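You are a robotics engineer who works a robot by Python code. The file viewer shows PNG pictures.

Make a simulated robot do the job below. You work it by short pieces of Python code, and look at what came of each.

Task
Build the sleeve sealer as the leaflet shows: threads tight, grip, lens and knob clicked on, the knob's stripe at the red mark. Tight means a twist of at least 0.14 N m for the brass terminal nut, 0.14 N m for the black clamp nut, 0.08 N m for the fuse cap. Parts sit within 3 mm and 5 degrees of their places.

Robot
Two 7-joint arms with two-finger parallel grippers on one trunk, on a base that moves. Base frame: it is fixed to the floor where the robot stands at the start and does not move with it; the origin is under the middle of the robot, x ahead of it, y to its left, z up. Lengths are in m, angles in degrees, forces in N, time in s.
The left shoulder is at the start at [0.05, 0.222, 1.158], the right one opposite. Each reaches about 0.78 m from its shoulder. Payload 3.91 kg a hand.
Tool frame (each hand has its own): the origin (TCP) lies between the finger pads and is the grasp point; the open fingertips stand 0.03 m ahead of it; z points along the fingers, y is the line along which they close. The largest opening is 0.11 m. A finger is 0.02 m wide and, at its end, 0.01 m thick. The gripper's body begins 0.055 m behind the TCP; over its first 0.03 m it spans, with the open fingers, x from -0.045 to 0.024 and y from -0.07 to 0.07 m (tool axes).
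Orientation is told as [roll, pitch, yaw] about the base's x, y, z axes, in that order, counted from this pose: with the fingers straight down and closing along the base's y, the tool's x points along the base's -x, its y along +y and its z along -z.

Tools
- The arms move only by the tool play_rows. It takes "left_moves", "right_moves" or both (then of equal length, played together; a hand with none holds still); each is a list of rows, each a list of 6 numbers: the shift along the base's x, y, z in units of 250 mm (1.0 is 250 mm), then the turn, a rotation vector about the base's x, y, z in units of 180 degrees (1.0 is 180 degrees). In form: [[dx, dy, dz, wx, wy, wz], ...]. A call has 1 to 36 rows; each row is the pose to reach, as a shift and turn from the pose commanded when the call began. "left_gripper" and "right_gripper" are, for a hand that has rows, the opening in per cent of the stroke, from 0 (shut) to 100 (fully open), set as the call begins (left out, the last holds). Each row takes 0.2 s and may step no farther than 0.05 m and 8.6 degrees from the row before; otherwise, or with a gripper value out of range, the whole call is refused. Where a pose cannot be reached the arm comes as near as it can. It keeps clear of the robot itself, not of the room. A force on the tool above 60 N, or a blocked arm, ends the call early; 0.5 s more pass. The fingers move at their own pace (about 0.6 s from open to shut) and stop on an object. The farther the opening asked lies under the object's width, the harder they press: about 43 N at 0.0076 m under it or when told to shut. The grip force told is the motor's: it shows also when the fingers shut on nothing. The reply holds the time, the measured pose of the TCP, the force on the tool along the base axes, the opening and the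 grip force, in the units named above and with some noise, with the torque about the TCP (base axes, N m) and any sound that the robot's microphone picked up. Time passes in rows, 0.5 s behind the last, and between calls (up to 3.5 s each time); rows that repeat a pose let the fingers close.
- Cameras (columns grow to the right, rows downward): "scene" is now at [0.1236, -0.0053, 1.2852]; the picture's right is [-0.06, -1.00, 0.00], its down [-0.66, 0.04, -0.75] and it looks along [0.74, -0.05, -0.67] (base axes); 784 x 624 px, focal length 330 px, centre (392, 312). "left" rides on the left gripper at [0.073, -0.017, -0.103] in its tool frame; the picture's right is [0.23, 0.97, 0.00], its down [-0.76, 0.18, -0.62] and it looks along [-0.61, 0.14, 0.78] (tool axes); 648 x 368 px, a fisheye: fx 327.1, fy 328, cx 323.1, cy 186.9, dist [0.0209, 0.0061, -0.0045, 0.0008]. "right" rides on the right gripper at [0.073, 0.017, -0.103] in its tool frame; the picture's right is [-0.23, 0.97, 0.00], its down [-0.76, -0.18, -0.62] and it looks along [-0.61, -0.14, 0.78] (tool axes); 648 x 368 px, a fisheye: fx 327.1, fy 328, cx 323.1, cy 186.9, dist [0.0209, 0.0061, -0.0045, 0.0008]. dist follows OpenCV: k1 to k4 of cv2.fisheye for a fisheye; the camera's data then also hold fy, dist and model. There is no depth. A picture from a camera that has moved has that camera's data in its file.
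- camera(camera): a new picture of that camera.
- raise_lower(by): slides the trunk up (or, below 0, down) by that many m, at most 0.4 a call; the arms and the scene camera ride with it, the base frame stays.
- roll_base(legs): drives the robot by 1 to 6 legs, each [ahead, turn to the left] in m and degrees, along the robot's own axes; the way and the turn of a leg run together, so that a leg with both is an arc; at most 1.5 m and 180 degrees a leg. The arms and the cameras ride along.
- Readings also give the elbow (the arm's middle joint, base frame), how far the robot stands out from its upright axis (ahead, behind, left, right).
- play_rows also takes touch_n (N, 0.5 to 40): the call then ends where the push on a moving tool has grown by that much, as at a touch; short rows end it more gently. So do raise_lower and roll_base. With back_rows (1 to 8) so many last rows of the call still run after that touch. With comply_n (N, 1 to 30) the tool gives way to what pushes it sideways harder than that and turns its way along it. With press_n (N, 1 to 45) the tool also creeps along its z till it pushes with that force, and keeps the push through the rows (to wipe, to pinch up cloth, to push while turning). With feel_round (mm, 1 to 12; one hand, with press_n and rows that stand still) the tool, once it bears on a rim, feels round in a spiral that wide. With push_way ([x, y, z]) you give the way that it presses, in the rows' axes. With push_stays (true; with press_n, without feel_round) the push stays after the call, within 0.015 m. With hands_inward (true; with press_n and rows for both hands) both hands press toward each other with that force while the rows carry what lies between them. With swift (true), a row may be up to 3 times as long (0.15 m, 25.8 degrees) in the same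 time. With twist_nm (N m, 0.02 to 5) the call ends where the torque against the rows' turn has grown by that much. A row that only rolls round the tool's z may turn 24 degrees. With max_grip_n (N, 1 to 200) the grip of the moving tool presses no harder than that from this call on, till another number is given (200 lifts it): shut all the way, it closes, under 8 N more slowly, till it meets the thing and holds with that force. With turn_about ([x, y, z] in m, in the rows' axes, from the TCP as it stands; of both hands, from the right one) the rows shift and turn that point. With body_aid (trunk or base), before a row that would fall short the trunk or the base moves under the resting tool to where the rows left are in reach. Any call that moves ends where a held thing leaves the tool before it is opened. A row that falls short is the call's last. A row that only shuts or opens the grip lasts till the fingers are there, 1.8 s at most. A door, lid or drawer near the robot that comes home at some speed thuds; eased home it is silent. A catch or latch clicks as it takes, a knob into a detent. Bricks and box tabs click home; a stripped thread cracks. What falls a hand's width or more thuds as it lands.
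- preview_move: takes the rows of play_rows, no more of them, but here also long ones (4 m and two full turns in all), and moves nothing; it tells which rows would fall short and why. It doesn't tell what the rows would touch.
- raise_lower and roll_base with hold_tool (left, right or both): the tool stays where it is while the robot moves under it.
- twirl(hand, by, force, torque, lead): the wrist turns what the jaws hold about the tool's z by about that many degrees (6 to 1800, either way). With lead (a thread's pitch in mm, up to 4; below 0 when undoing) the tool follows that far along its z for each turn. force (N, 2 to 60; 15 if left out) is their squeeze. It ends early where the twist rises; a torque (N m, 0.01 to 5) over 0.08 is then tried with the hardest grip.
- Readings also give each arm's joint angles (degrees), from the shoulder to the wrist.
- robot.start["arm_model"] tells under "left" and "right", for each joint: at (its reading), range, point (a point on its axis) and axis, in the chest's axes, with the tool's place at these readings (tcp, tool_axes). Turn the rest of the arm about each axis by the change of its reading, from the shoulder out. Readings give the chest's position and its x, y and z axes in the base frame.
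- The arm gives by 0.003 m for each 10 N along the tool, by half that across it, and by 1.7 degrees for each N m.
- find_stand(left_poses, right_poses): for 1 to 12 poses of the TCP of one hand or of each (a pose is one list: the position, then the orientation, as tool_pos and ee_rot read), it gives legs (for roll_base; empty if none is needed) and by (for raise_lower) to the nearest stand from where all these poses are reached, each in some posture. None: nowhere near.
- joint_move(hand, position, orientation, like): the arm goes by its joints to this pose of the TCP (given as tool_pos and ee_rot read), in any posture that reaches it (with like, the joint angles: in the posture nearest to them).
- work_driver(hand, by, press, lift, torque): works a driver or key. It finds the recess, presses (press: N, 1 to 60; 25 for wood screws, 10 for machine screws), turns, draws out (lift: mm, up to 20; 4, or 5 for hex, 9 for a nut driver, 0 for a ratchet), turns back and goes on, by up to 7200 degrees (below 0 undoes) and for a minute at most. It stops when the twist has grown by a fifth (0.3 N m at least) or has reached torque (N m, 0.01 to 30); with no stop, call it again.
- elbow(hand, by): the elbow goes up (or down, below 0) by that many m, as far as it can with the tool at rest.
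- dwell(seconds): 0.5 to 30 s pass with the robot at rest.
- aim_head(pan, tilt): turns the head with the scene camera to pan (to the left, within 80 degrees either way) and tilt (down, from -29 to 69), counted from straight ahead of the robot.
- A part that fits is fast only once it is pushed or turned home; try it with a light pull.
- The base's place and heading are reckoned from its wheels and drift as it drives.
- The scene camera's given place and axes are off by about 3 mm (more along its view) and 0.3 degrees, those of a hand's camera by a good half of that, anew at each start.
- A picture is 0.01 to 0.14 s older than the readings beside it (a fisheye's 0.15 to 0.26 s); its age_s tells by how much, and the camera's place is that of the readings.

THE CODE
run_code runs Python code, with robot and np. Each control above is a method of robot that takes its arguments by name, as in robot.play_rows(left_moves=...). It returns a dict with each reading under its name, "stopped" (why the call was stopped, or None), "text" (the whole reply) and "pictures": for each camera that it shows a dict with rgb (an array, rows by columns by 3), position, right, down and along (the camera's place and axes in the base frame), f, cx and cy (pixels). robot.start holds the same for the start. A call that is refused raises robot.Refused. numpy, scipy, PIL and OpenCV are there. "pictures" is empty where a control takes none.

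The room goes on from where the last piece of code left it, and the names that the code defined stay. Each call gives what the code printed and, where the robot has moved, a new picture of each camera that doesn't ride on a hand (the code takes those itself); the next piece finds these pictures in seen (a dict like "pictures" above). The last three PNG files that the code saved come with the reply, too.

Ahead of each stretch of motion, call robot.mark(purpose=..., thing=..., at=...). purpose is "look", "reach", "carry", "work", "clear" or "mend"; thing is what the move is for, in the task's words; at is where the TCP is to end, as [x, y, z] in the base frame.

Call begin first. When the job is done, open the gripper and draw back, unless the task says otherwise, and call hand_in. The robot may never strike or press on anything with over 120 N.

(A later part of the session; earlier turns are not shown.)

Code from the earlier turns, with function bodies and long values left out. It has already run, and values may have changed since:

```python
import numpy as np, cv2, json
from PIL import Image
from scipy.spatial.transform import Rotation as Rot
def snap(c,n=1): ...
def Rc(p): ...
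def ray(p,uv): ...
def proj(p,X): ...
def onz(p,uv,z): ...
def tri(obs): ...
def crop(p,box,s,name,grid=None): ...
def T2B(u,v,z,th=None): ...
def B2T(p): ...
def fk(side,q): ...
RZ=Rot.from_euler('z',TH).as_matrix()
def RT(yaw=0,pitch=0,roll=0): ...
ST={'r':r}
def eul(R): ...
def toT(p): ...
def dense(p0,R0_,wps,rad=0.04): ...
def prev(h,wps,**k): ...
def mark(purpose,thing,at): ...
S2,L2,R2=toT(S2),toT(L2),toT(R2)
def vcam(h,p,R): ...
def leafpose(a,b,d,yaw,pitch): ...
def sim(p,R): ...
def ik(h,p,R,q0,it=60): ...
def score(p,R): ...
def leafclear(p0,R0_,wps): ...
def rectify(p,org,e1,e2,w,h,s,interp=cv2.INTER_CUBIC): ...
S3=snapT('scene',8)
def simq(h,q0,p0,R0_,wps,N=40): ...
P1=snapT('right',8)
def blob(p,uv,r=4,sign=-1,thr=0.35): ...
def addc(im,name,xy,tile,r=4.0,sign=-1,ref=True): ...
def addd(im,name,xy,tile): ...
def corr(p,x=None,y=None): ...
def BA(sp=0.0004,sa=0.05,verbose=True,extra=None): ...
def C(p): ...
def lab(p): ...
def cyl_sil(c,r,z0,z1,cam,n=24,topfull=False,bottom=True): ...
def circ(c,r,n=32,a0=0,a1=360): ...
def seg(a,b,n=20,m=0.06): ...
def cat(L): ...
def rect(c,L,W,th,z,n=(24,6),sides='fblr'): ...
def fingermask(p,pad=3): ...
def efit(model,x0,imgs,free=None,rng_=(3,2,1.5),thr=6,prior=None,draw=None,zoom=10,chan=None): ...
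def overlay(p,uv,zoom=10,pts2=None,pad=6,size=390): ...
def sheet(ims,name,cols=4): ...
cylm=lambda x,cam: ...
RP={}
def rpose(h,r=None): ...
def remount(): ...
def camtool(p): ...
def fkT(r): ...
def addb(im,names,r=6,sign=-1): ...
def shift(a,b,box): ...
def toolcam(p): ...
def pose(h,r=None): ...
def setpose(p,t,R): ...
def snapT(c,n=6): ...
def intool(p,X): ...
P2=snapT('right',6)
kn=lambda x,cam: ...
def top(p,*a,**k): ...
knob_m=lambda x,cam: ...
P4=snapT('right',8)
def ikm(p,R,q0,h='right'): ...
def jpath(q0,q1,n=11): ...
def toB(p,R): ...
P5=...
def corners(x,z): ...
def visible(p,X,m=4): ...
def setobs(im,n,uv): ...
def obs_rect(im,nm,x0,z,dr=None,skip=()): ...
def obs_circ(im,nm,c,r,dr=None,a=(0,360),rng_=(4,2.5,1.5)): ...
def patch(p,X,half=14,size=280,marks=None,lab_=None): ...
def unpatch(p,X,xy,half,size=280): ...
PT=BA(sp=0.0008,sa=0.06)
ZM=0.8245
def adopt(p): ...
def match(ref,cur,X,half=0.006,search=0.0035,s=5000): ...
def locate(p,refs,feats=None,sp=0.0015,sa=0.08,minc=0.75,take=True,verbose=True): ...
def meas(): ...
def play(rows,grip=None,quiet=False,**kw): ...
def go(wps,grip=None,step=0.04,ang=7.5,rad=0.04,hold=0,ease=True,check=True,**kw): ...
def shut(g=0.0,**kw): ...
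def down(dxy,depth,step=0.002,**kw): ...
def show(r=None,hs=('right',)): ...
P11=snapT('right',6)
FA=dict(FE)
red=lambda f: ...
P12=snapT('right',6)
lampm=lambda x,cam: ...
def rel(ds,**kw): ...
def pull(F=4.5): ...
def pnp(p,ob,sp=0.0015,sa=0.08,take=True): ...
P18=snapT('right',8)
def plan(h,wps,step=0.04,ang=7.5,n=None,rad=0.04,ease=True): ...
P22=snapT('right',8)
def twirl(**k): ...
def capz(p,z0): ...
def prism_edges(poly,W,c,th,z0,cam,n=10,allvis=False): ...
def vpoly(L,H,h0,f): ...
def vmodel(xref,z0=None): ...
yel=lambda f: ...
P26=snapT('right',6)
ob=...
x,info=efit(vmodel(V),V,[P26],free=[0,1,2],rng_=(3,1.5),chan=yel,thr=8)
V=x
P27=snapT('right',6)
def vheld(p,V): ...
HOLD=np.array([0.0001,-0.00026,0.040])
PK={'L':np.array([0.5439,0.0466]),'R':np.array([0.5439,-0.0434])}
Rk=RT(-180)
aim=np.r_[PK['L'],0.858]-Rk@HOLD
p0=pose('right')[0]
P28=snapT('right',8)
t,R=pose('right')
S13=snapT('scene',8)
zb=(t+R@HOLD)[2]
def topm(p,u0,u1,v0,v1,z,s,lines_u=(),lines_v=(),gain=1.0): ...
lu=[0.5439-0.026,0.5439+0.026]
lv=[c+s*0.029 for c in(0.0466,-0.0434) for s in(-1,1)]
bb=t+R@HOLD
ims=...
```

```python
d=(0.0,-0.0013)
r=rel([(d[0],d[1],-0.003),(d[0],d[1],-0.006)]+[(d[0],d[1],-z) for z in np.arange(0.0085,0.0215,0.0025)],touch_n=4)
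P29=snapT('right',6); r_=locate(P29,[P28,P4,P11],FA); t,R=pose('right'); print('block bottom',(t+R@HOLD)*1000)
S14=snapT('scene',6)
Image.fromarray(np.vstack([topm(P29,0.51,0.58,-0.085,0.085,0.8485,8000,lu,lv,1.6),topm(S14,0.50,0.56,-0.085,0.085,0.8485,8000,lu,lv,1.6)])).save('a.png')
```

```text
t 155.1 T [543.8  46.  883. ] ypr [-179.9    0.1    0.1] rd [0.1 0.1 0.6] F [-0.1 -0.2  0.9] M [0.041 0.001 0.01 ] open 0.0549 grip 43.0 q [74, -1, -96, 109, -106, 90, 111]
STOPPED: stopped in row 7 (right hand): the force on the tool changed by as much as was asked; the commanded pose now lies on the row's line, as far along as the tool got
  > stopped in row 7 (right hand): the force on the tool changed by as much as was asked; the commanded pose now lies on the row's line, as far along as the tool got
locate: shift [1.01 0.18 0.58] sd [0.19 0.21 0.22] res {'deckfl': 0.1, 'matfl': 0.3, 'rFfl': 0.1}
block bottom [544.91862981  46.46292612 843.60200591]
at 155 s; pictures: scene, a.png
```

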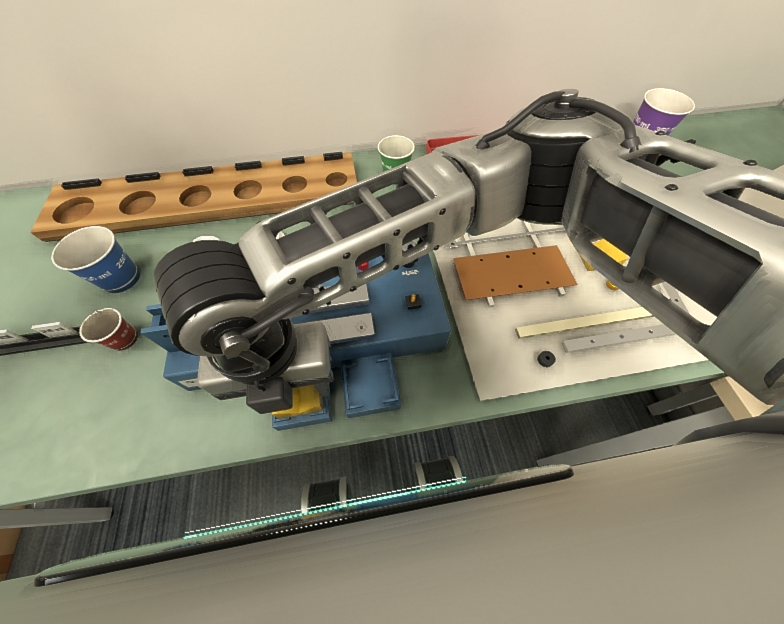

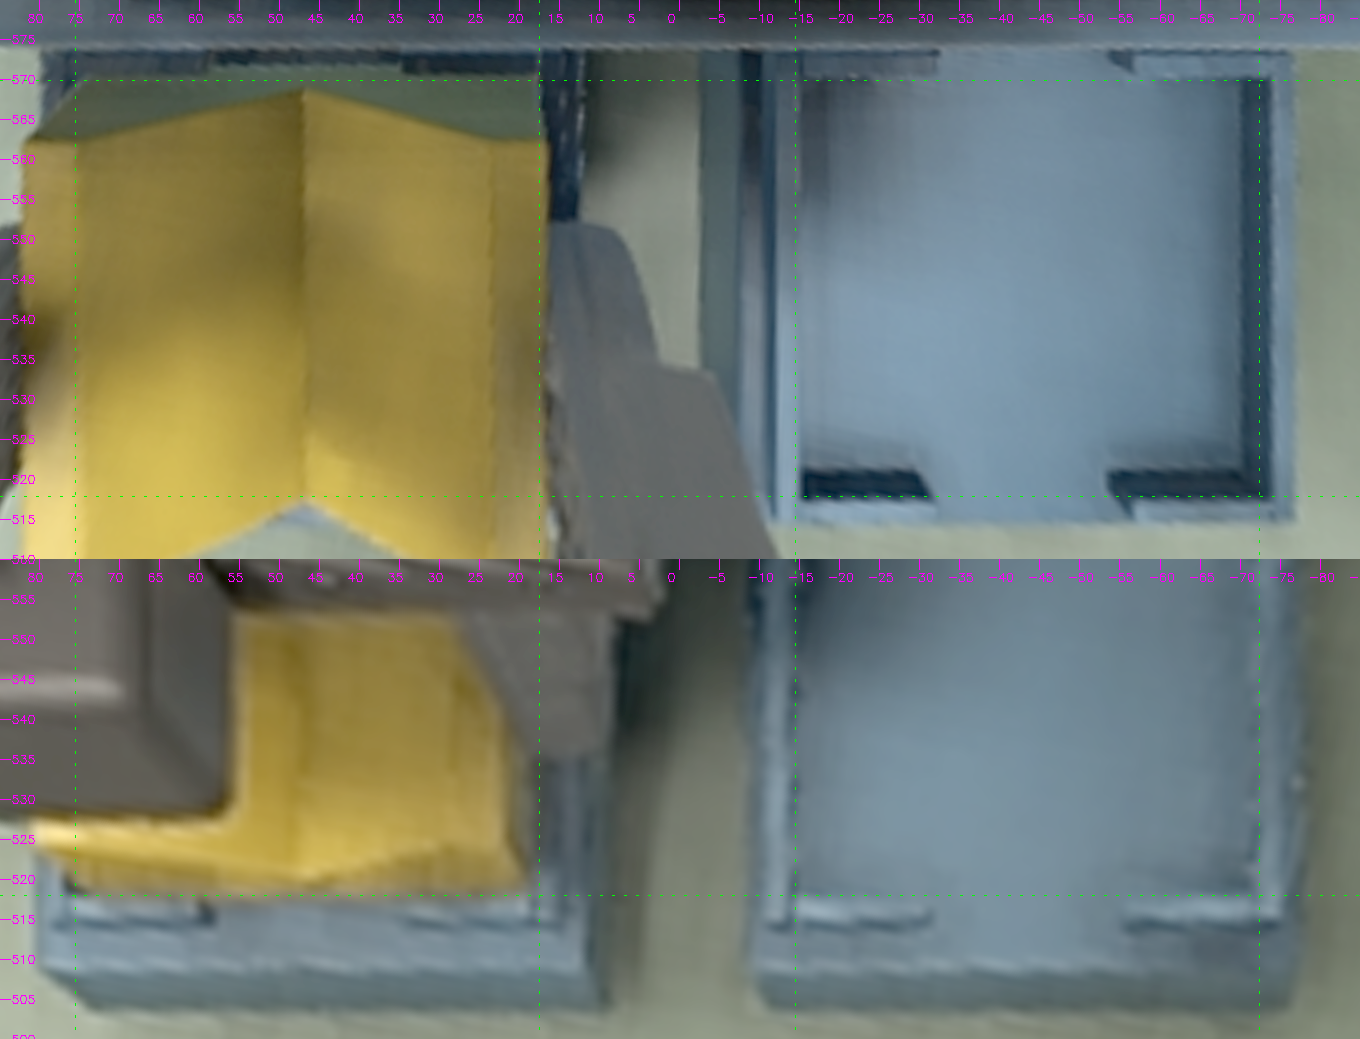

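```python
mark('clear','V block',(0.545,0.046,0.955))
shut(0.072)
V=RP['V2'].copy(); V[3]=0.0555; p0=pose('right')[0]
mark('reach','V block',(V[0],V[1],0.865))
Rv=RT(-180+V[2])
go([((p0[0],p0[1],0.962),None),((V[0],V[1],0.962),Rv),((V[0],V[1],0.895),Rv)],rad=0.035)
P30=snapT('right',6); r_=locate(P30,[P5,P1,P18,P22,P11],FA); t,R=pose('right'); print(t*1000)
dr=[]; x,info=efit(vmodel(V),V,[P30],free=[0,1,2],rng_=(6,3,1.5),chan=yel,draw=dr,thr=8); print(x[:3],info); V=x
sheet(dr,'b.png'); crop(P30,(0,0,648,260),2.5,'a.png',20)
```

```text
t 155.7 T [544.7  46.2 883.5] ypr [-179.9    0.    -0. ] rd [-1.  -0.1  0.1] Fm [0.4 0.1 0.4] M [ 0.012  0.008 -0.02 ] open 0.0716 grip 0.0 q [74, -1, -96, 109, -106, 90, 111]
t 159.8 T [ 698.4 -450.7  894.7] ypr [177.6  -0.1  -0. ] rd [-0.  -0.   0.6] F [ 0.3 -0.7 -0.9] M [-0.012 -0.008 -0.01 ] open 0.0716 grip 0.0 q [72, 77, -83, 99, -96, 80, 25]
locate: shift [ 0.86 -0.09  1.39] sd [0.34 0.33 0.38] res {'sh1': 0.0, 'sh2': 0.2, 'sh3': 0.1, 'sh4': 0.1, 'sh5': 0.1, 'br1': 0.2}
[ 699.30545605 -450.72719915  896.08813177]
[ 0.69959561 -0.45066182 -2.82314631] (53, 0.33)
at 160 s; pictures: scene, b.png, a.png
```

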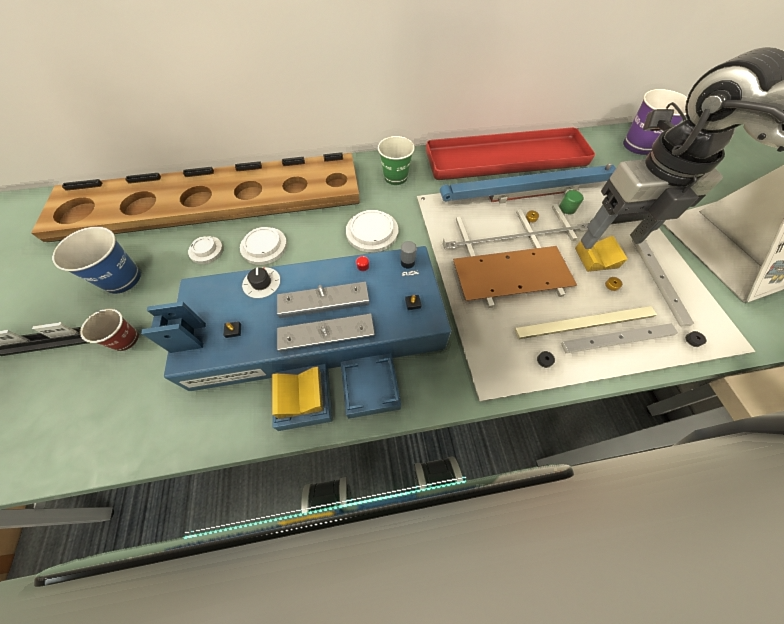

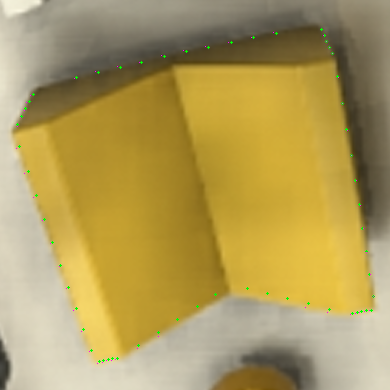

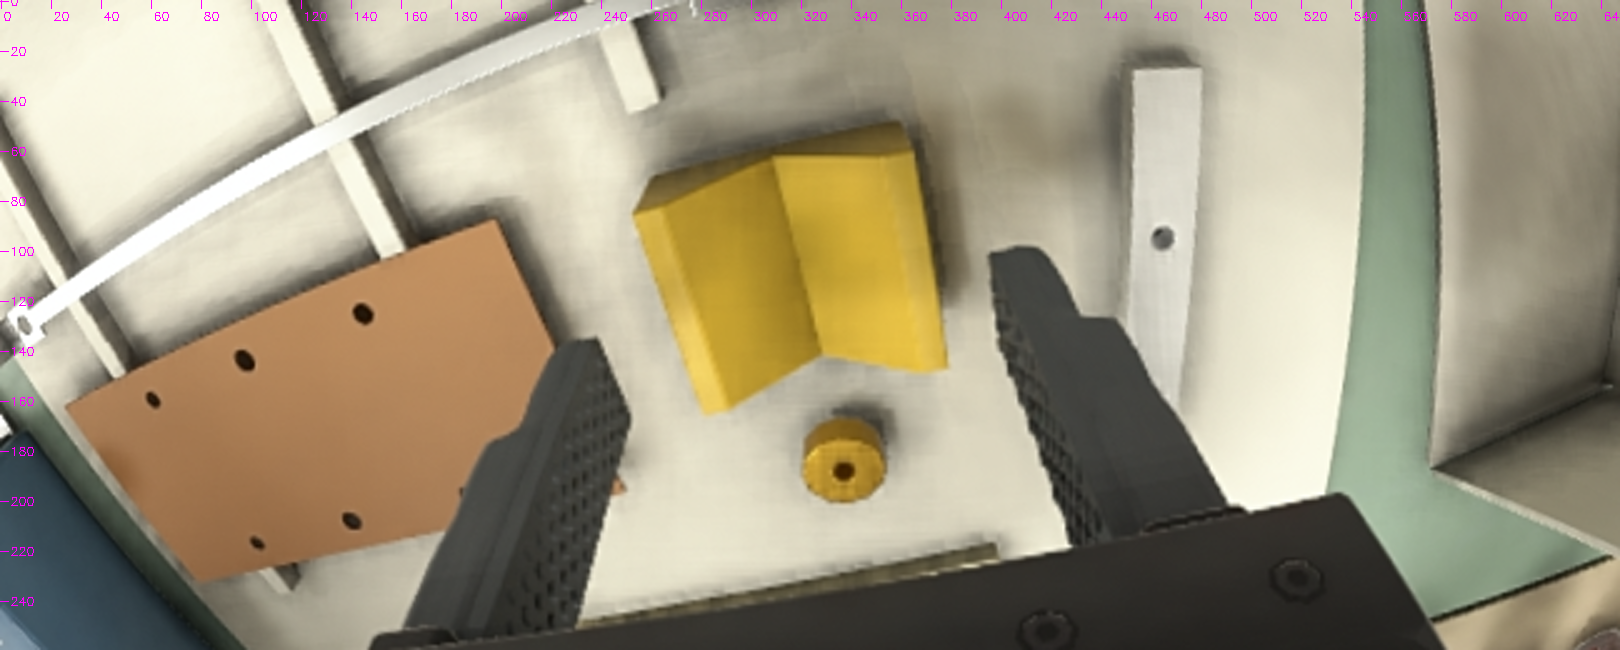

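```python
go([((V[0],V[1]-0.0003,0.865),RT(-180+V[2]+0.2))],step=0.02); shut()
P31=snapT('right',6); r_=locate(P31,[P30],FA); t,R=pose('right')
x,info=efit(vmodel(V),V,[P31],free=[0,1,2],rng_=(5,3,1.5),chan=yel,thr=8); HOLD=intool(P31,[x[0],x[1],ZM]); print(HOLD*1000,x[2]-eul(R)[0],info, 'image shift vs first block',shift(P27,P31,(245,70,390,200)))
HOLD[1]=-0.00026
PK['R']=np.array([0.5444,-0.0437])
Rk=RT(-180); aim=np.r_[PK['R'],0.858]-Rk@HOLD
mark('carry','V block',aim-[0,0,0.015])
go([((t[0],t[1],0.968),None),((aim[0]-0.002,aim[1],0.968),Rk),(aim,Rk)],rad=0.04)
P32=snapT('right',8); r_=locate(P32,[P28,P29,P4,P11,P5,P2],FA); t,R=pose('right'); bb=t+R@HOLD; zb=bb[2]; print('block bottom',bb*1000)
S15=snapT('scene',8)
ims=[topm(P32,0.51,0.58,-0.085,0.085,0.8485,9000,lu,lv,1.6),topm(P32,0.55,0.58,-0.085,0.085,zb,9000,[bb[0]+0.025],[bb[1]-0.028,bb[1]+0.028],1.6),topm(S15,0.505,0.535,-0.085,0.085,0.8485,9000,lu,lv,1.6),topm(S15,0.51,0.535,-0.085,0.085,zb,9000,[bb[0]-0.025],[bb[1]-0.028,bb[1]+0.028],1.6)]
Image.fromarray(np.vstack(ims)).save('a.png')
```

```text
t 161.4 T [ 699.4 -450.9  865. ] ypr [177.3  -0.    0.1] rd [-0.5 -0.2  0. ] F [ 0.3 -0.2 -0.3] M [ 0.01  -0.002  0.03 ] open 0.0716 grip 0.1 q [68, 75, -84, 97, -98, 76, 26]
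t 162.3 T [ 699.4 -451.   865. ] ypr [177.3  -0.    0.2] rd [-0.5 -0.4  0. ] Fm [ 0.1 -0.2  0.1] M [-0.039  0.009 -0.03 ] open 0.0547 grip 43.6 q [68, 75, -84, 97, -98, 76, 26]
locate: shift [-0.23 -0.73 -1.09] sd [0.27 0.24 0.21] res {'sh1': 0.1, 'sh2': 0.2, 'sh3': 0.2, 'sh4': 0.2, 'sh5': 0.1, 'b2a': 0.0, 'stick2': 0.4}
[ 0.30497692 -0.1456617  39.35565789] -180.4730368301896 (37, 0.3) image shift vs first block [ 0.02 -0.13]
t 166.0 T [544.8 -42.8 896.4] ypr [180.   -0.1   0.1] rd [ 0.1 -0.   0.3] F [ 0.3 -0.1 -0.5] M [-0.005  0.022 -0.01 ] open 0.0547 grip 43.3 q [75, 16, -94, 126, -106, 92, 110]
locate: shift [ 1.02 -0.71  2.06] sd [0.46 0.25 0.23] res {'matfl': 0.2, 'rBfl': 0.4, 'rFfl': 2.1, 'rFfr': 2.4, 'rFbl': 0.1}
block bottom [546.28091295 -43.11027002 859.04905659]
at 166 s; pictures: scene, a.png
```

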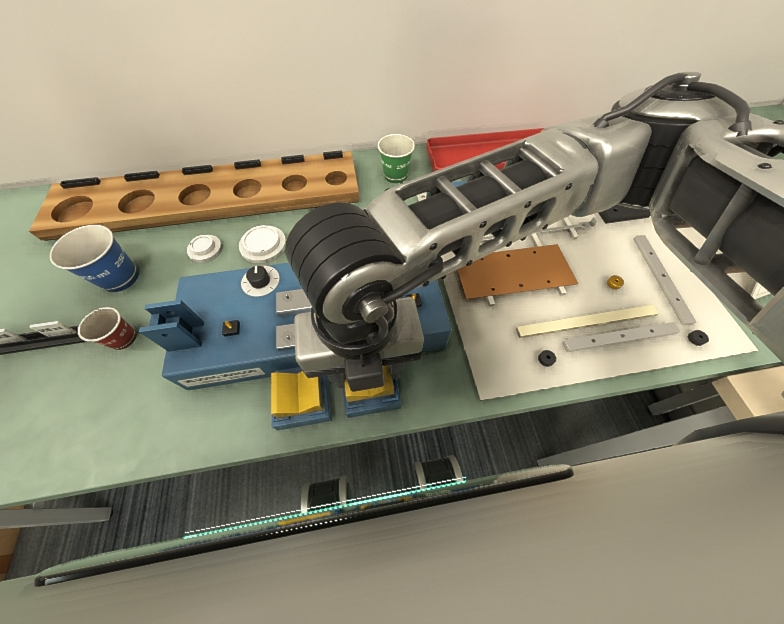

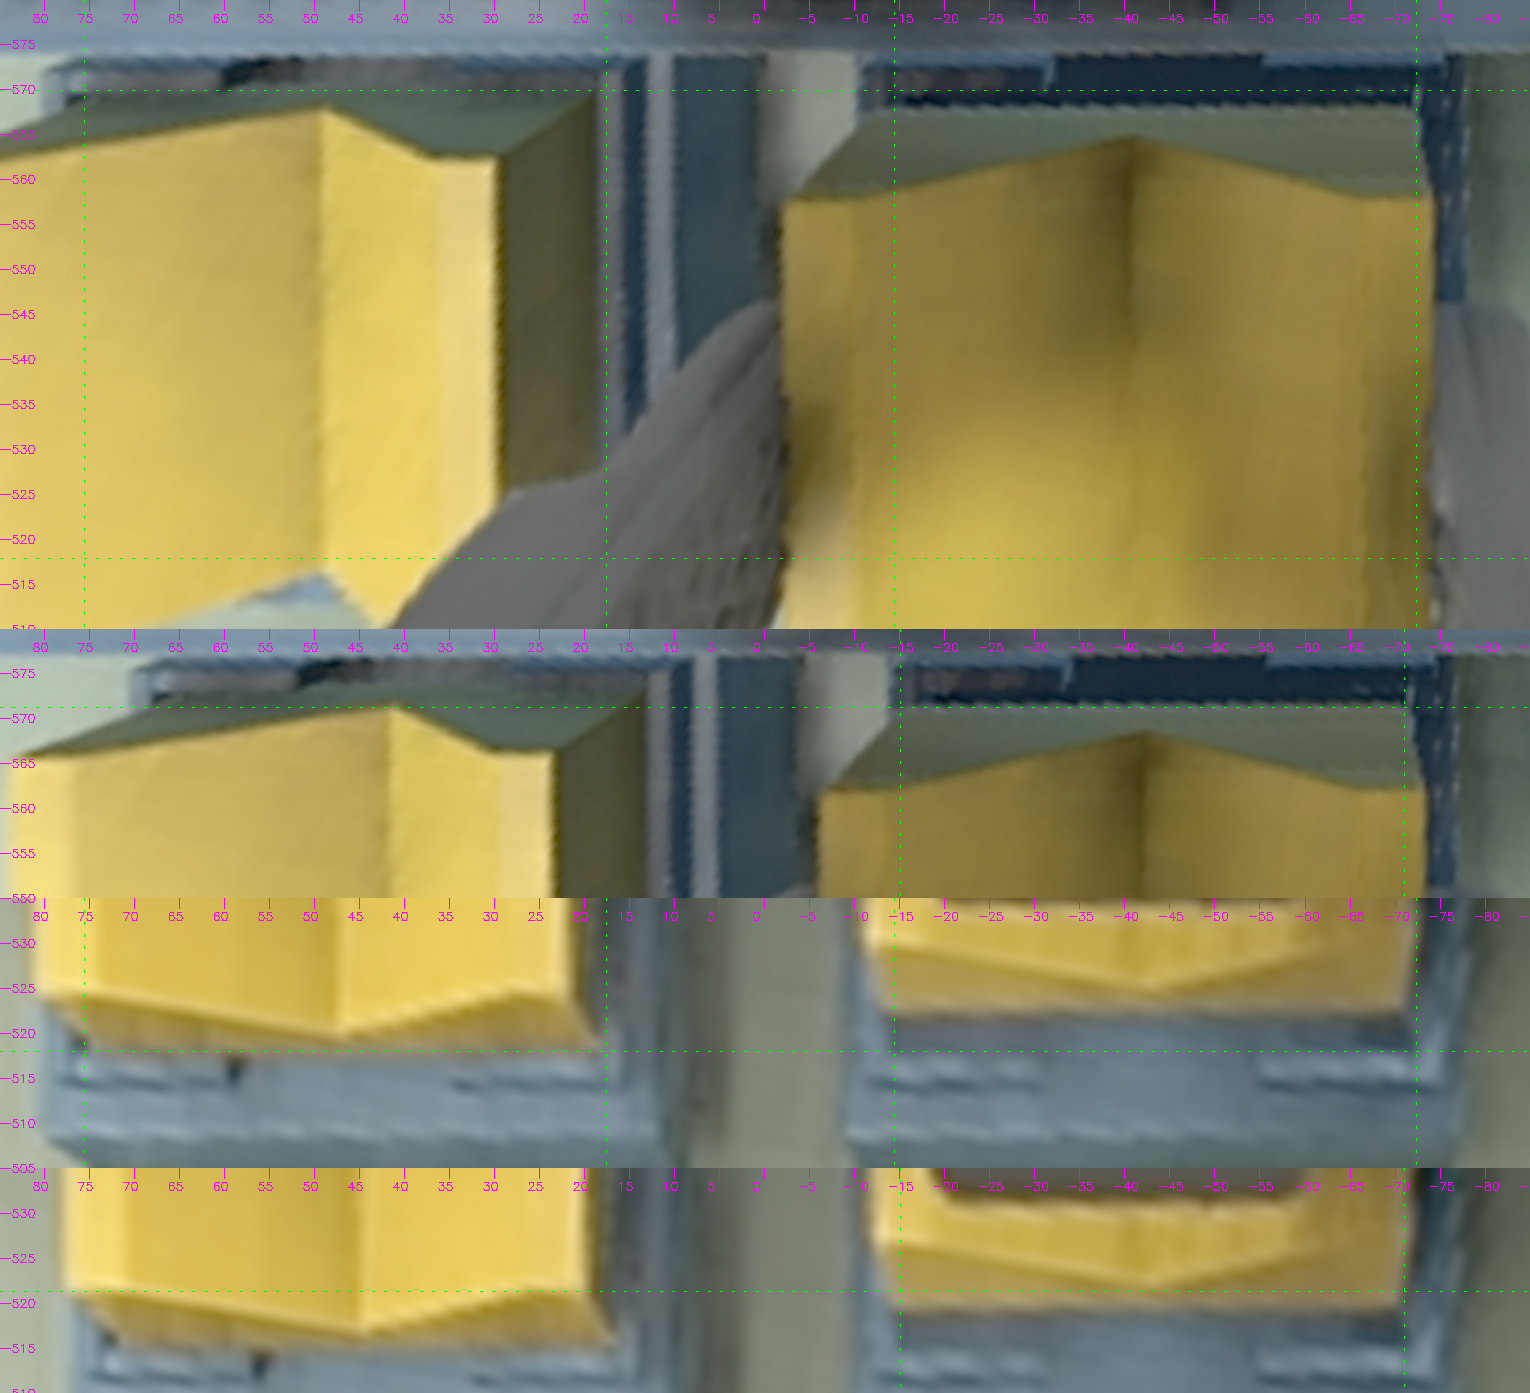

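```python
d=(-0.0019,-0.0008)
r=rel([(d[0],d[1],-0.003),(d[0],d[1],-0.006)]+[(d[0],d[1],-z) for z in np.arange(0.0085,0.0215,0.0025)],touch_n=4)
P33=snapT('right',6); r_=locate(P33,[P32,P28,P29],FA); t,R=pose('right'); print('block bottom',(t+R@HOLD)*1000)
S16=snapT('scene',6)
Image.fromarray(np.vstack([topm(P33,0.54,0.58,-0.085,0.085,0.8485,8000,lu,lv,1.6),topm(S16,0.50,0.54,-0.085,0.085,0.8485,8000,lu,lv,1.6)])).save('a.png')
# the cream strip
def boxm(xref,z0):
    def m(x,cam):
        f=lambda x: prism_edges([(-x[3]/2,0),(x[3]/2,0),(x[3]/2,x[5]),(-x[3]/2,x[5])],x[4],x[:2],x[2],z0 if len(x)<7 else x[6],cam,n=6)
        out=[]
        for r_,c in zip(f(xref),f(x)):
            if r_[1]:
                a,T=c[2]; L=np.linalg.norm(a[-1]-a[0]); out.append(seg(a[0],a[-1],30,0) if L>0.08 else (a,T))
        return cat(out)
    return m
dr=[]; x=np.array([0.5855,-0.3725,0,0.219,0.016,0.005])
for k in range(2): x,info=efit(boxm(x.copy(),ZM),x,[P5,P4,P2,P11,P12,P1,R2,S3],rng_=(3,2,1.5),draw=dr if k else None,thr=6)
print(x,info); RP['mica']=x; sheet(dr,'b.png')
```

```text
t 167.3 T [542.6 -43.  890.7] ypr [179.9  -0.2   0.2] rd [-0.2  0.4  0.2] F [ 0.3 -0.4  0.2] M [-0.003  0.031  0.03 ] open 0.0547 grip 43.2 q [74, 16, -95, 126, -108, 92, 111]
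STOPPED: stopped in row 4 (right hand): the force on the tool changed by as much as was asked; the commanded pose now lies on the row's line, as far along as the tool got
  > stopped in row 4 (right hand): the force on the tool changed by as much as was asked; the commanded pose now lies on the row's line, as far along as the tool got
locate: shift [ 0.26 -0.62 -0.23] sd [0.19 0.17 0.13] res {'deckfr': 0.2, 'matfl': 0.1, 'rFfl': 0.2, 'rFfr': 0.1, 'rFbl': 0.2}
block bottom [543.28627039 -43.38116369 851.12869905]
Traceback (most recent call last):
  File "code69", line 18, in <module>
    for k in range(2): x,info=efit(boxm(x.copy(),ZM),x,[P5,P4,P2,P11,P12,P1,R2,S3],rng_=(3,2,1.5),draw=dr if k else None,thr=6)
                              ~~~~^^^^^^^^^^^^^^^^^^^^^^^^^^^^^^^^^^^^^^^^^^^^^^^^^^^^^^^^^^^^^^^^^^^^^^^^^^^^^^^^^^^^^^^^^^^^^
  File "code23", line 61, in efit
    s=least_squares(f,x[free],loss='cauchy',x_scale='jac'); x[free]=s.x
  File "code23", line 58, in f
    for q,(ok,e,nn) in zip(qs,data): r.append(((proj(q,model(xx,q['position'])[0])-e)*nn).sum(1)[ok]/0.3)
                                                ~~~~~~~~~~~~~~~~~~~~~~~~~~~~~~~~~~^~
ValueError: operands could not be broadcast together with shapes (33,2) (82,2)
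at 167 s; pictures: scene, a.png
```

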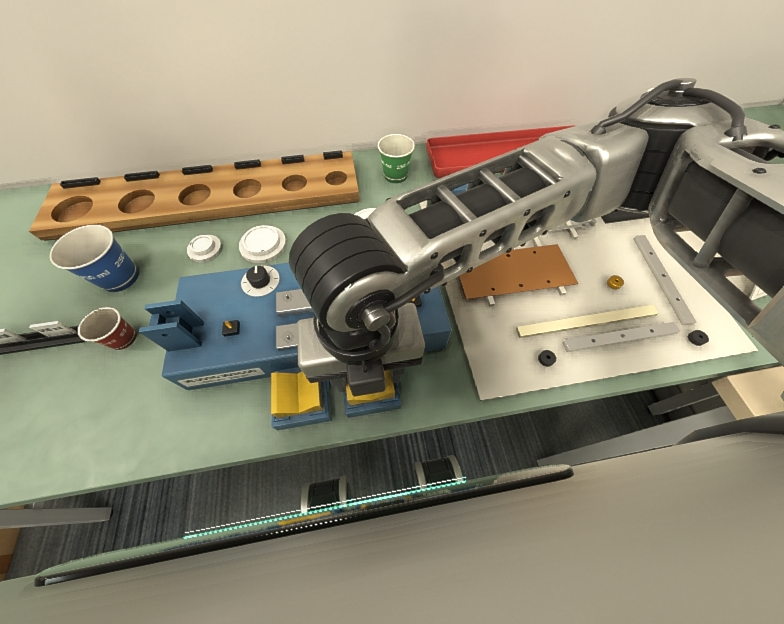

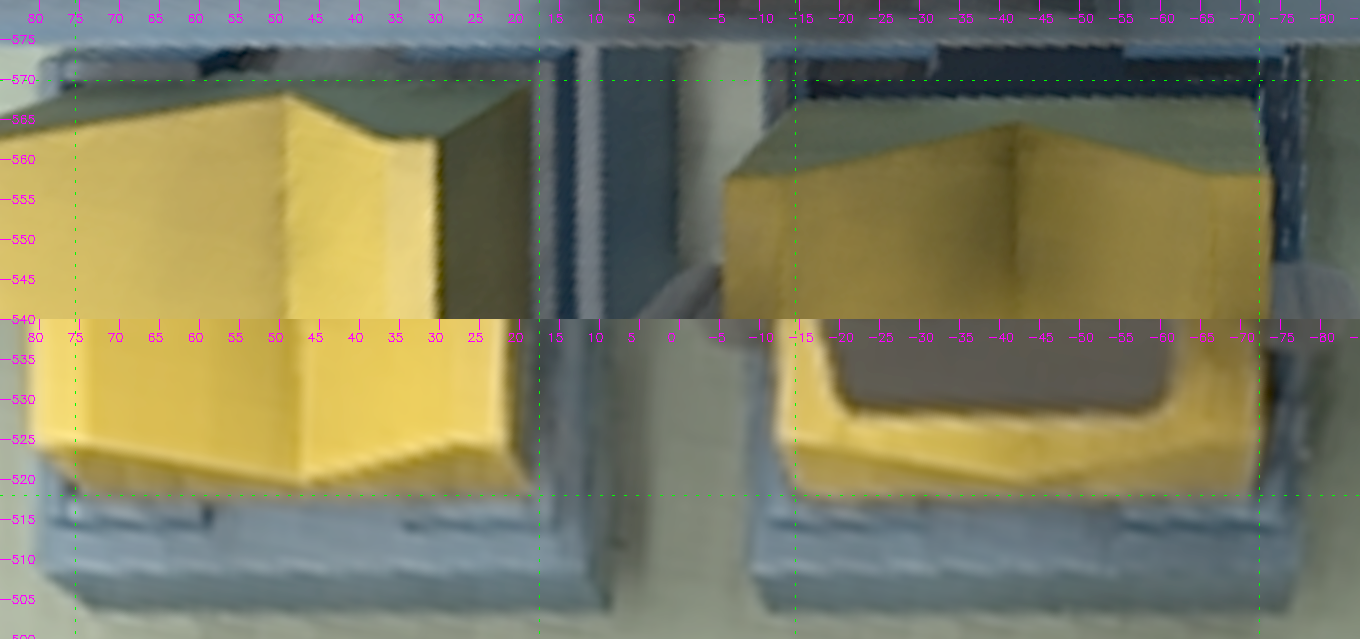

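```python
mark('mend','V block',(0.5445,-0.0437,0.883))
d=(0.0013,-0.0002)
r=rel([(d[0],d[1],0.0005),(d[0],d[1],-0.001)]+[(d[0],d[1],-z) for z in np.arange(0.0035,0.0125,0.0025)],touch_n=4)
P33=snapT('right',6); r_=locate(P33,[P32,P28,P29],FA); t,R=pose('right'); print('block bottom',(t+R@HOLD)*1000)
S16=snapT('scene',6)
Image.fromarray(np.vstack([topm(P33,0.54,0.58,-0.085,0.085,0.8505,8000,lu,lv,1.6),topm(S16,0.50,0.54,-0.085,0.085,0.8505,8000,lu,lv,1.6)])).save('a.png')
def boxm(xref,z0):
    def m(x,cam):
        f=lambda x: prism_edges([(-x[3]/2,0),(x[3]/2,0),(x[3]/2,x[5]),(-x[3]/2,x[5])],x[4],x[:2],x[2],z0 if len(x)<7 else x[6],cam,n=6)
        out=[]
        for r_,c in zip(f(xref),f(x)):
            if r_[1]:
                a,T=c[2]; b=r_[2][0]; out.append(seg(a[0],a[-1],30,0) if np.linalg.norm(b[-1]-b[0])>0.08 else (a,T))
        return cat(out)
    return m
ims=[top(p,0.565,0.605,-0.50,-0.25,0.8295,6000,0.01) for p in (P5,P4,P11,R2,S3)]
Image.fromarray(np.vstack(ims)).save('b.png')
```

```text
t 169.1 T [542.9 -43.4 884.3] ypr [180.   -0.2   0.3] rd [ 0.4 -0.2 -0.1] F [ 0.1 -0.2  0. ] M [-0.02   0.004  0.02 ] open 0.0547 grip 42.5 q [74, 16, -96, 126, -108, 91, 110]
STOPPED: stopped in row 6 (right hand): the force on the tool changed by as much as was asked; the commanded pose now lies on the row's line, as far along as the tool got
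  > stopped in row 6 (right hand): the force on the tool changed by as much as was asked; the commanded pose now lies on the row's line, as far along as the tool got
locate: shift [ 0.2  -0.03  0.2 ] sd [0.17 0.16 0.13] res {'deckfr': 0.1, 'matfl': 0.1, 'rFfl': 0.3, 'rFfr': 0.2, 'rFbl': 0.2}
block bottom [543.55808466 -43.23678019 845.11637452]
at 169 s; pictures: scene, a.png, b.png
```

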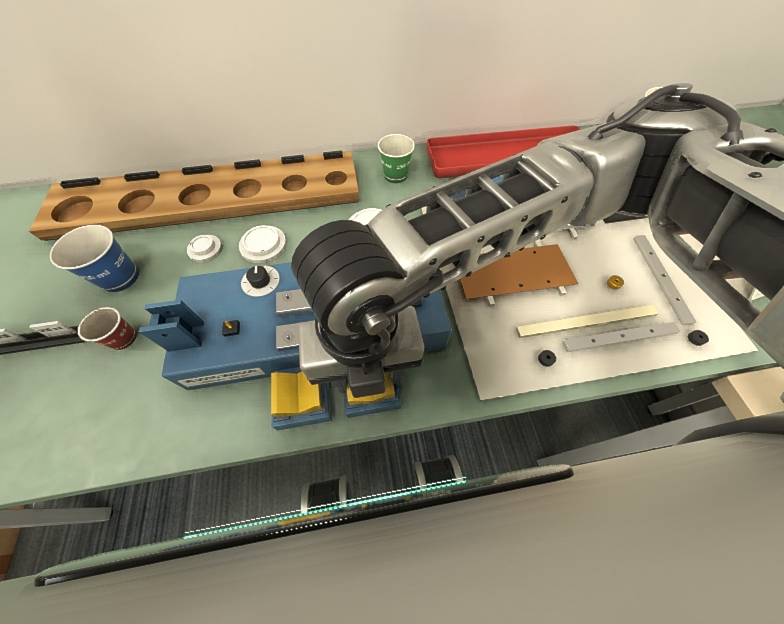

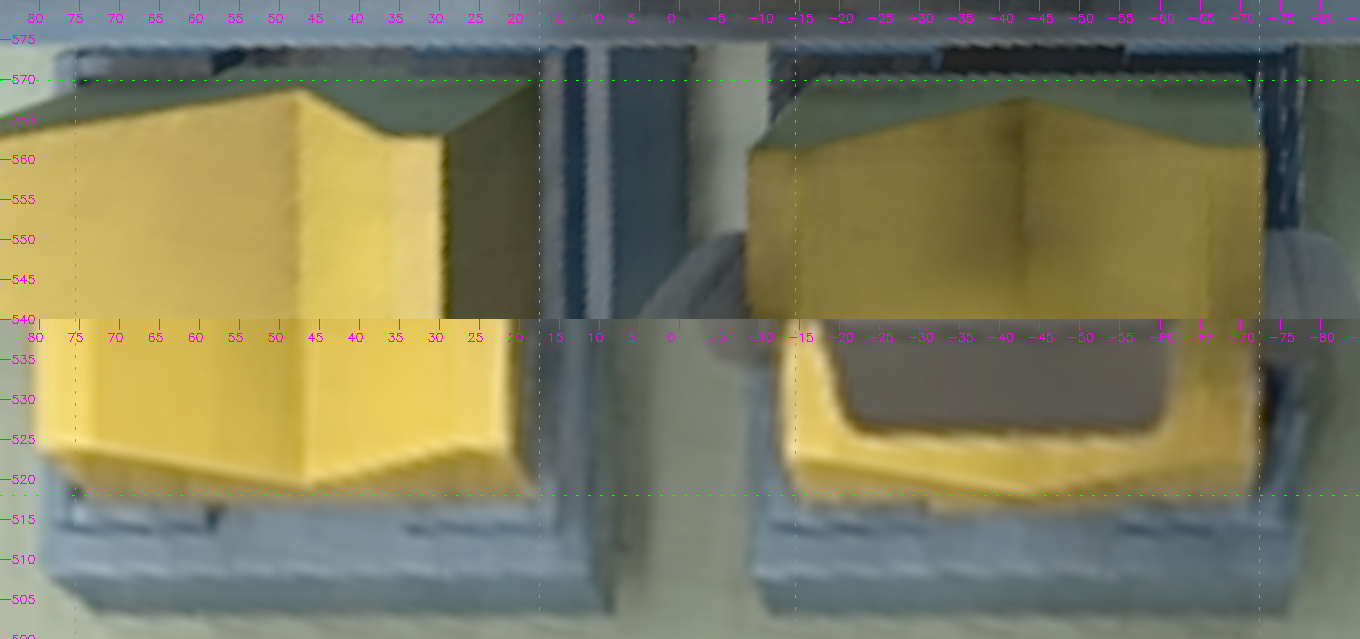

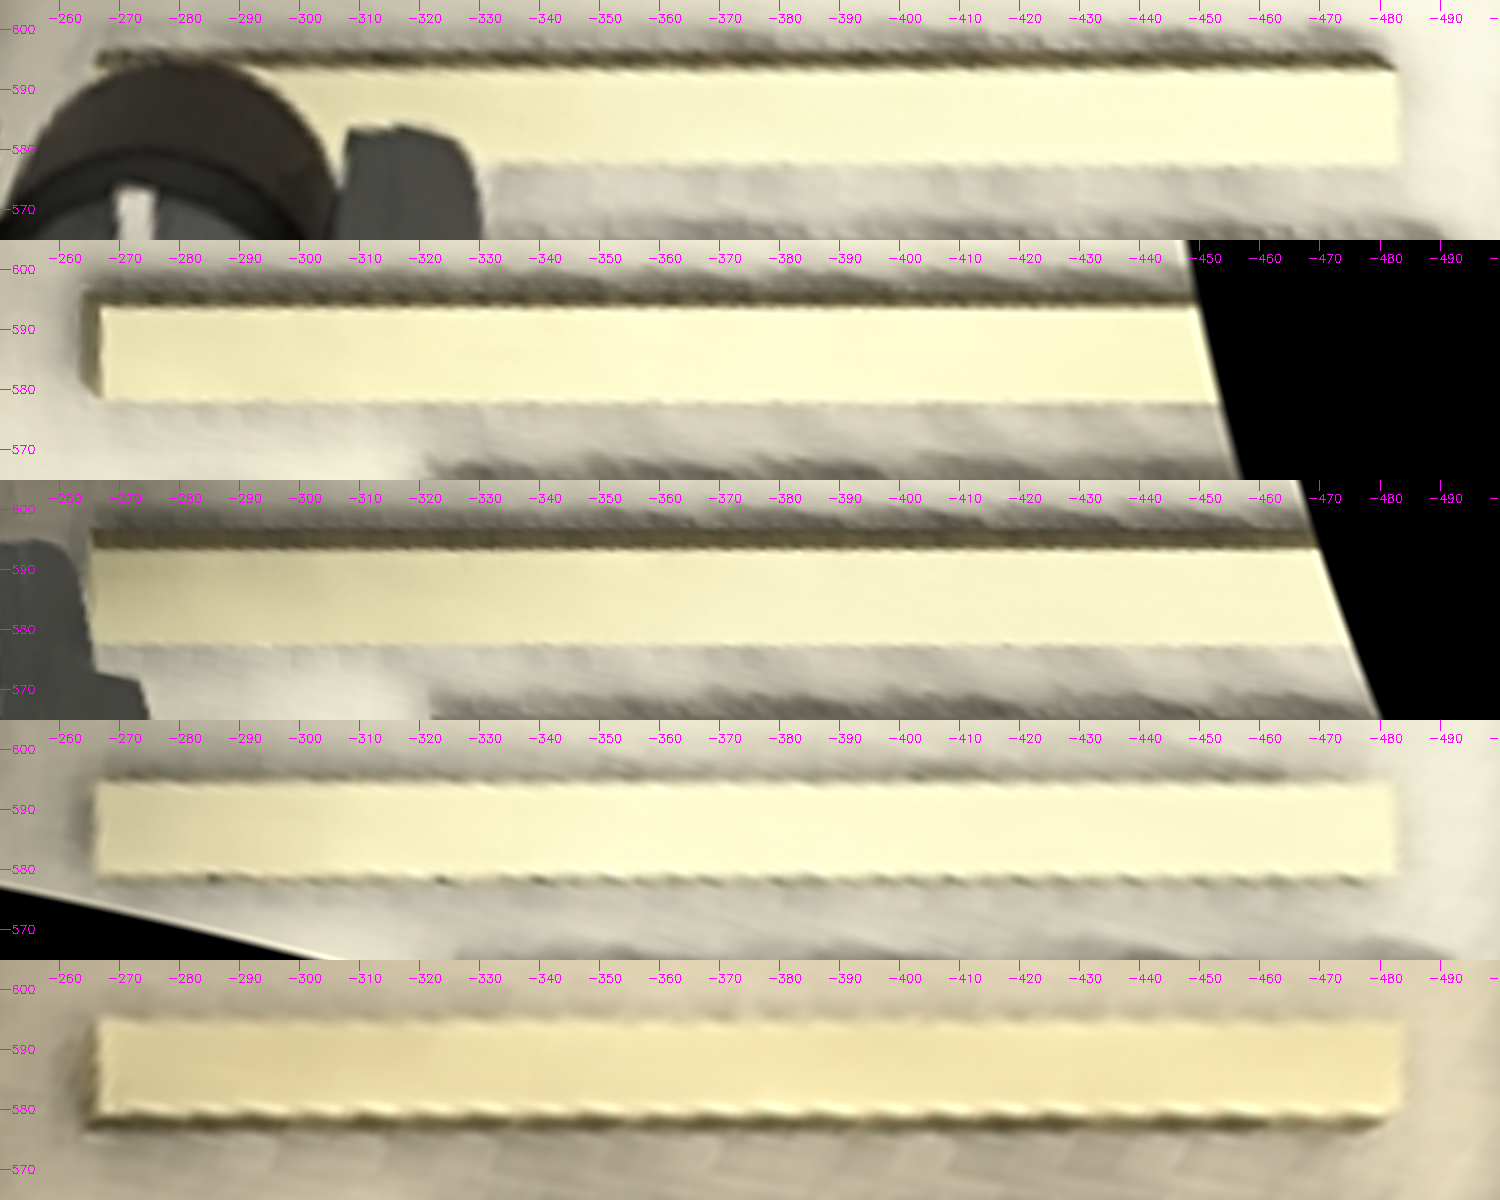

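```python
def prevlong(wps):
    p0,R0_=pose('right'); rows=[]; X,Rs=dense(p0,R0_,wps,0.0)
    for i in range(200,len(X),200):
        rows.append([float(x) for x in np.r_[RZ@(X[i]-p0)/0.25,RZ@(Rs[i]*Rot.from_matrix(R0_).inv()).as_rotvec()/np.pi]])
    print(robot.preview_move(right_moves=rows)['text'])
    o=simq('right',ST['r']['right_joint angles'],p0,R0_,wps,20*len(wps)+1)
    for k in o[20::20]: print('   ',k[0].round(0),round(k[1],4),k[2].round(2))
p0=pose('right')[0]
G=np.array([0.5863,-0.4545])
w=[((p0[0],p0[1],0.96),None),((G[0],G[1],0.96),RT(-90)),((G[0],G[1],0.856),RT(-90)),((G[0],G[1],0.955),RT(-90)),((0.632,-0.078,0.955),RT(-90)),((0.632,-0.078,0.912),RT(-90))]
prevlong(w)
```

```text
every row is in reach
    [ 80.  17. -86. 130. -97.  97. 112.] 0.0 [ 0.63 -0.32  1.11]
    [ 79.  99. -84. 125. -91.  85. -64.] 0.0 [ 0.32 -0.55  1.17]
    [ 72.  96. -93. 121. -99.  71. -64.] 0.0 [ 0.33 -0.55  1.16]
    [ 78.  98. -84. 125. -92.  84. -64.] 0.0 [ 0.32 -0.55  1.17]
    [ 82.  26. -85. 118. -96.  94.   1.] 0.0 [ 0.62 -0.37  1.12]
    [  78.   25.  -89.  116. -102.   91.    1.] 0.0 [ 0.62 -0.37  1.1 ]
at 169 s; pictures: scene
```

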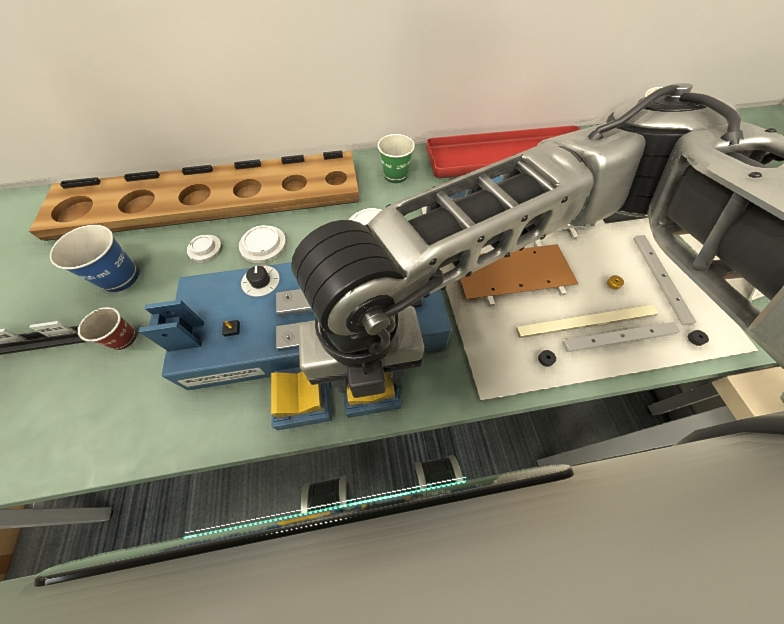

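```python
mark('clear','V block',(0.544,-0.043,0.955))
shut(0.070)
mark('reach','cream strip',(G[0],G[1],0.856))
p0=pose('right')[0]
go([((p0[0],p0[1],0.955),None),((0.605,-0.25,0.96),RT(-130)),((G[0],G[1],0.94),RT(-90)),((G[0],G[1],0.892),RT(-90))],rad=0.035)
P34=snapT('right',8); r_=locate(P34,[P5,P1,P30,P11,R2],FA); t,R=pose('right'); print(t*1000, B2T(ST['r']['right_elbow']))
crop(P34,(0,0,648,260),2.5,'a.png',20); top(P34,0.54,0.61,-0.52,-0.39,0.8305,9000,0.005,'b.png')
```

```text
t 169.7 T [543.1 -43.4 884.4] ypr [-179.9   -0.2    0.2] rd [ 0.2 -0.2 -0.3] Fm [ 0.4 -0.3  0.3] M [ 0.003 -0.031 -0.03 ] open 0.0694 grip 0.0 q [74, 16, -96, 126, -108, 91, 110]
t 173.5 T [ 586.6 -455.2  891.4] ypr [-90.    0.1  -0.2] rd [-0.5 -0.3  0.1] F [ 0.1 -1.1  0.7] M [-0.036 -0.023  0.   ] open 0.0694 grip 0.1 q [68, 97, -86, 121, -97, 74, -65]
locate: shift [ 0.91 -0.78  0.46] sd [0.31 0.32 0.48] res {'b1b': 0.1, 'b1c': 0.3, 'b2c': 0.2}
[ 587.5635419  -455.98965053  891.85414925] [ 0.33061898 -0.55396353  1.1635    ]
at 174 s; pictures: scene, a.png, b.png
```

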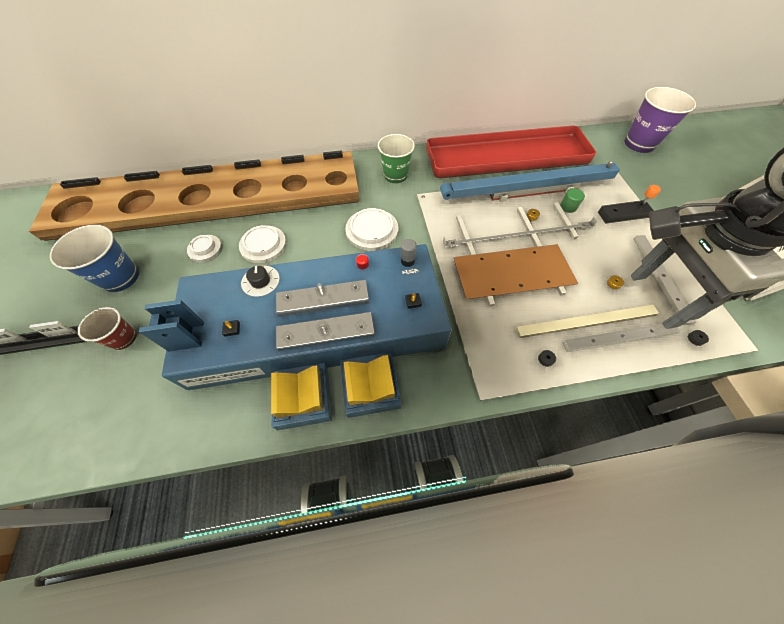

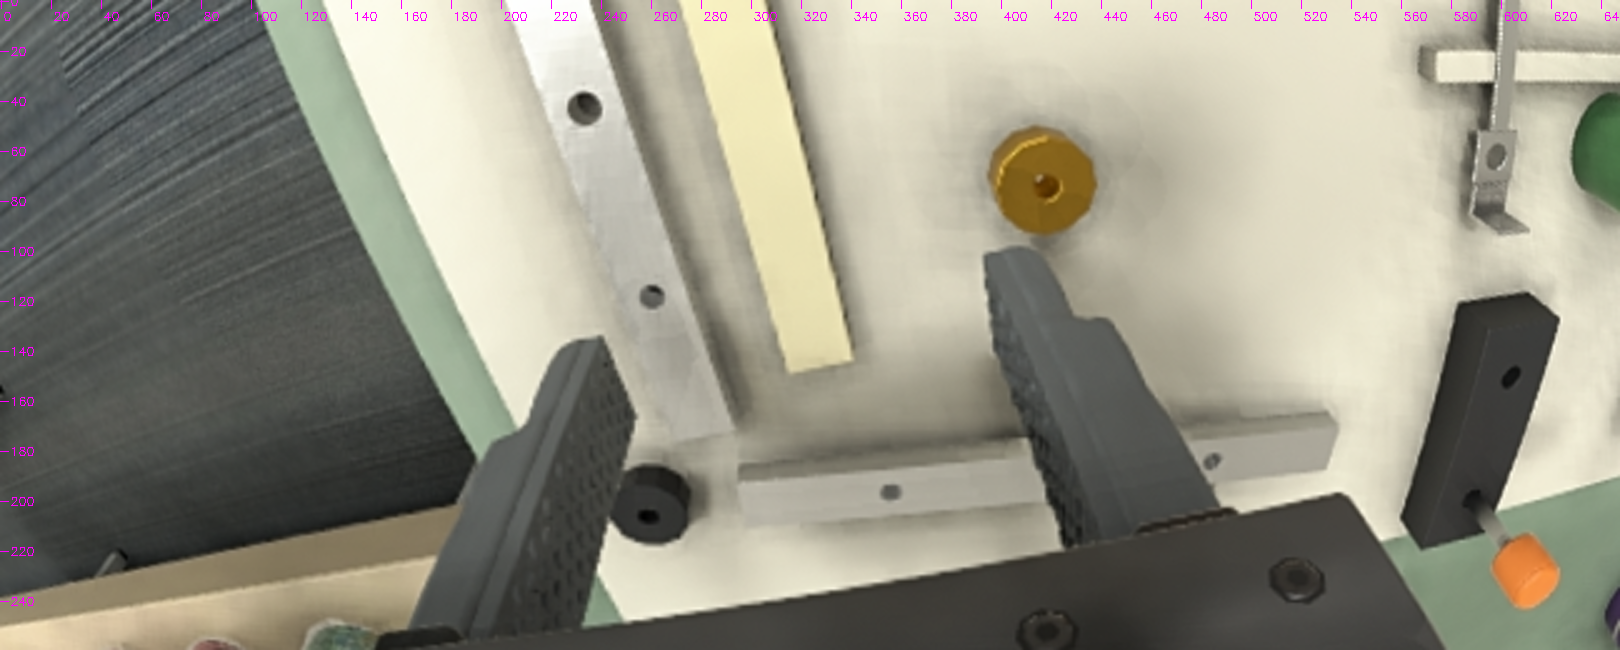

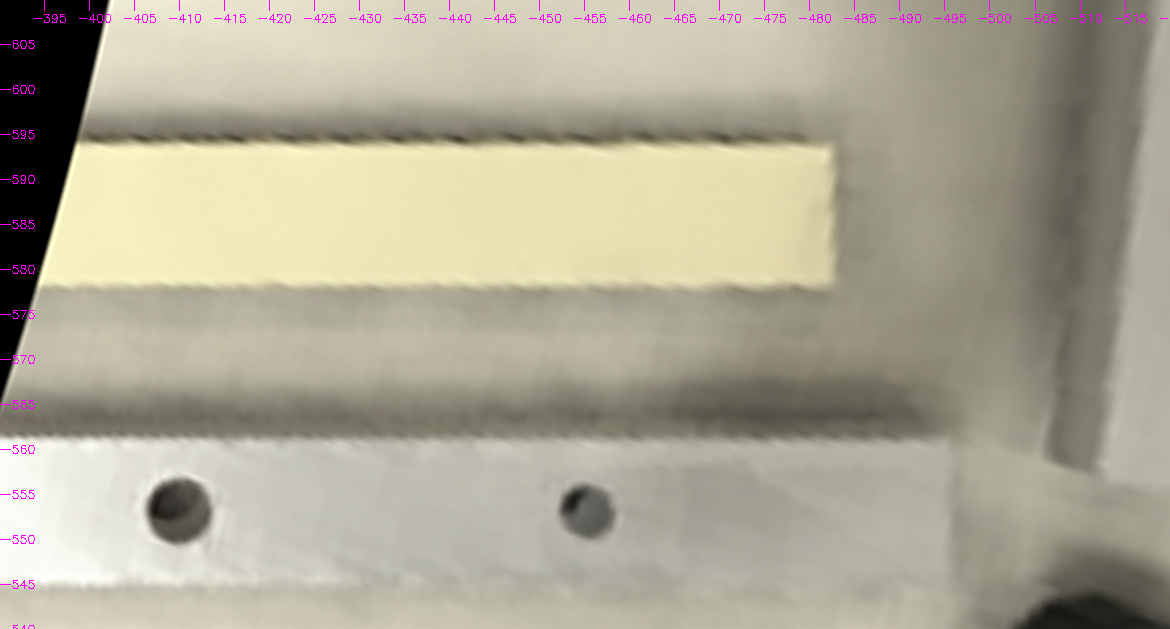

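```python
go([((0.5864,-0.4545,0.872),RT(-90.1)),((0.5864,-0.4545,0.8565),RT(-90.1))],step=0.008,grip=0.022,touch_n=4)
P35=snapT('right',6); r_=locate(P35,[P34],FA); t,R=pose('right'); print(t*1000)
if t[2]<0.858: shut()
P36=snapT('right',6); r_=locate(P36,[P34,P35],FA); t,R=pose('right'); print(t*1000,eul(R))
S17=snapT('scene',6)
top(P36,0.54,0.61,-0.52,-0.39,0.8305,9000,0.005,'b.png'); top(S17,0.56,0.61,-0.50,-0.25,0.8305,6000,0.01,'c.png')
```

```text
t 175.5 T [ 586.2 -454.4  856.5] ypr [-90.1  -0.1  -0.1] rd [-1.   0.4  0.7] F [ 0.2 -0.5  0. ] M [-0.024 -0.015  0.   ] open 0.0222 grip 0.0 q [64, 95, -89, 119, -101, 68, -64]
locate: shift [ 0.18 -0.01  0.05] sd [0.22 0.22 0.23] res {'b1b': 0.1, 'br1': 0.2, 'blkB': 0.4, 'blkD': 0.4, 'elR': 0.2}
[ 586.36685649 -454.39771598  856.56002744]
t 176.1 T [ 586.3 -454.4  856.6] ypr [-90.   -0.1  -0.2] rd [-1.2  0.5  0.5] Fm [-0.   0.1  0. ] M [-0.007 -0.029  0.01 ] open 0.0146 grip 43.4 q [64, 95, -89, 119, -100, 68, -64]
locate: shift [ 0.05  0.44 -0.31] sd [0.23 0.2  0.22] res {'b1b': 0.1, 'br1': 0.1, 'blkB': 0.1, 'blkD': 0.2, 'elR': 0.1, 'stick2': 0.0}
[ 586.36304397 -453.92798204  856.24966139] [-89.95997042  -0.1544262   -0.18728003]
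at 176 s; pictures: scene, b.png, c.png
```

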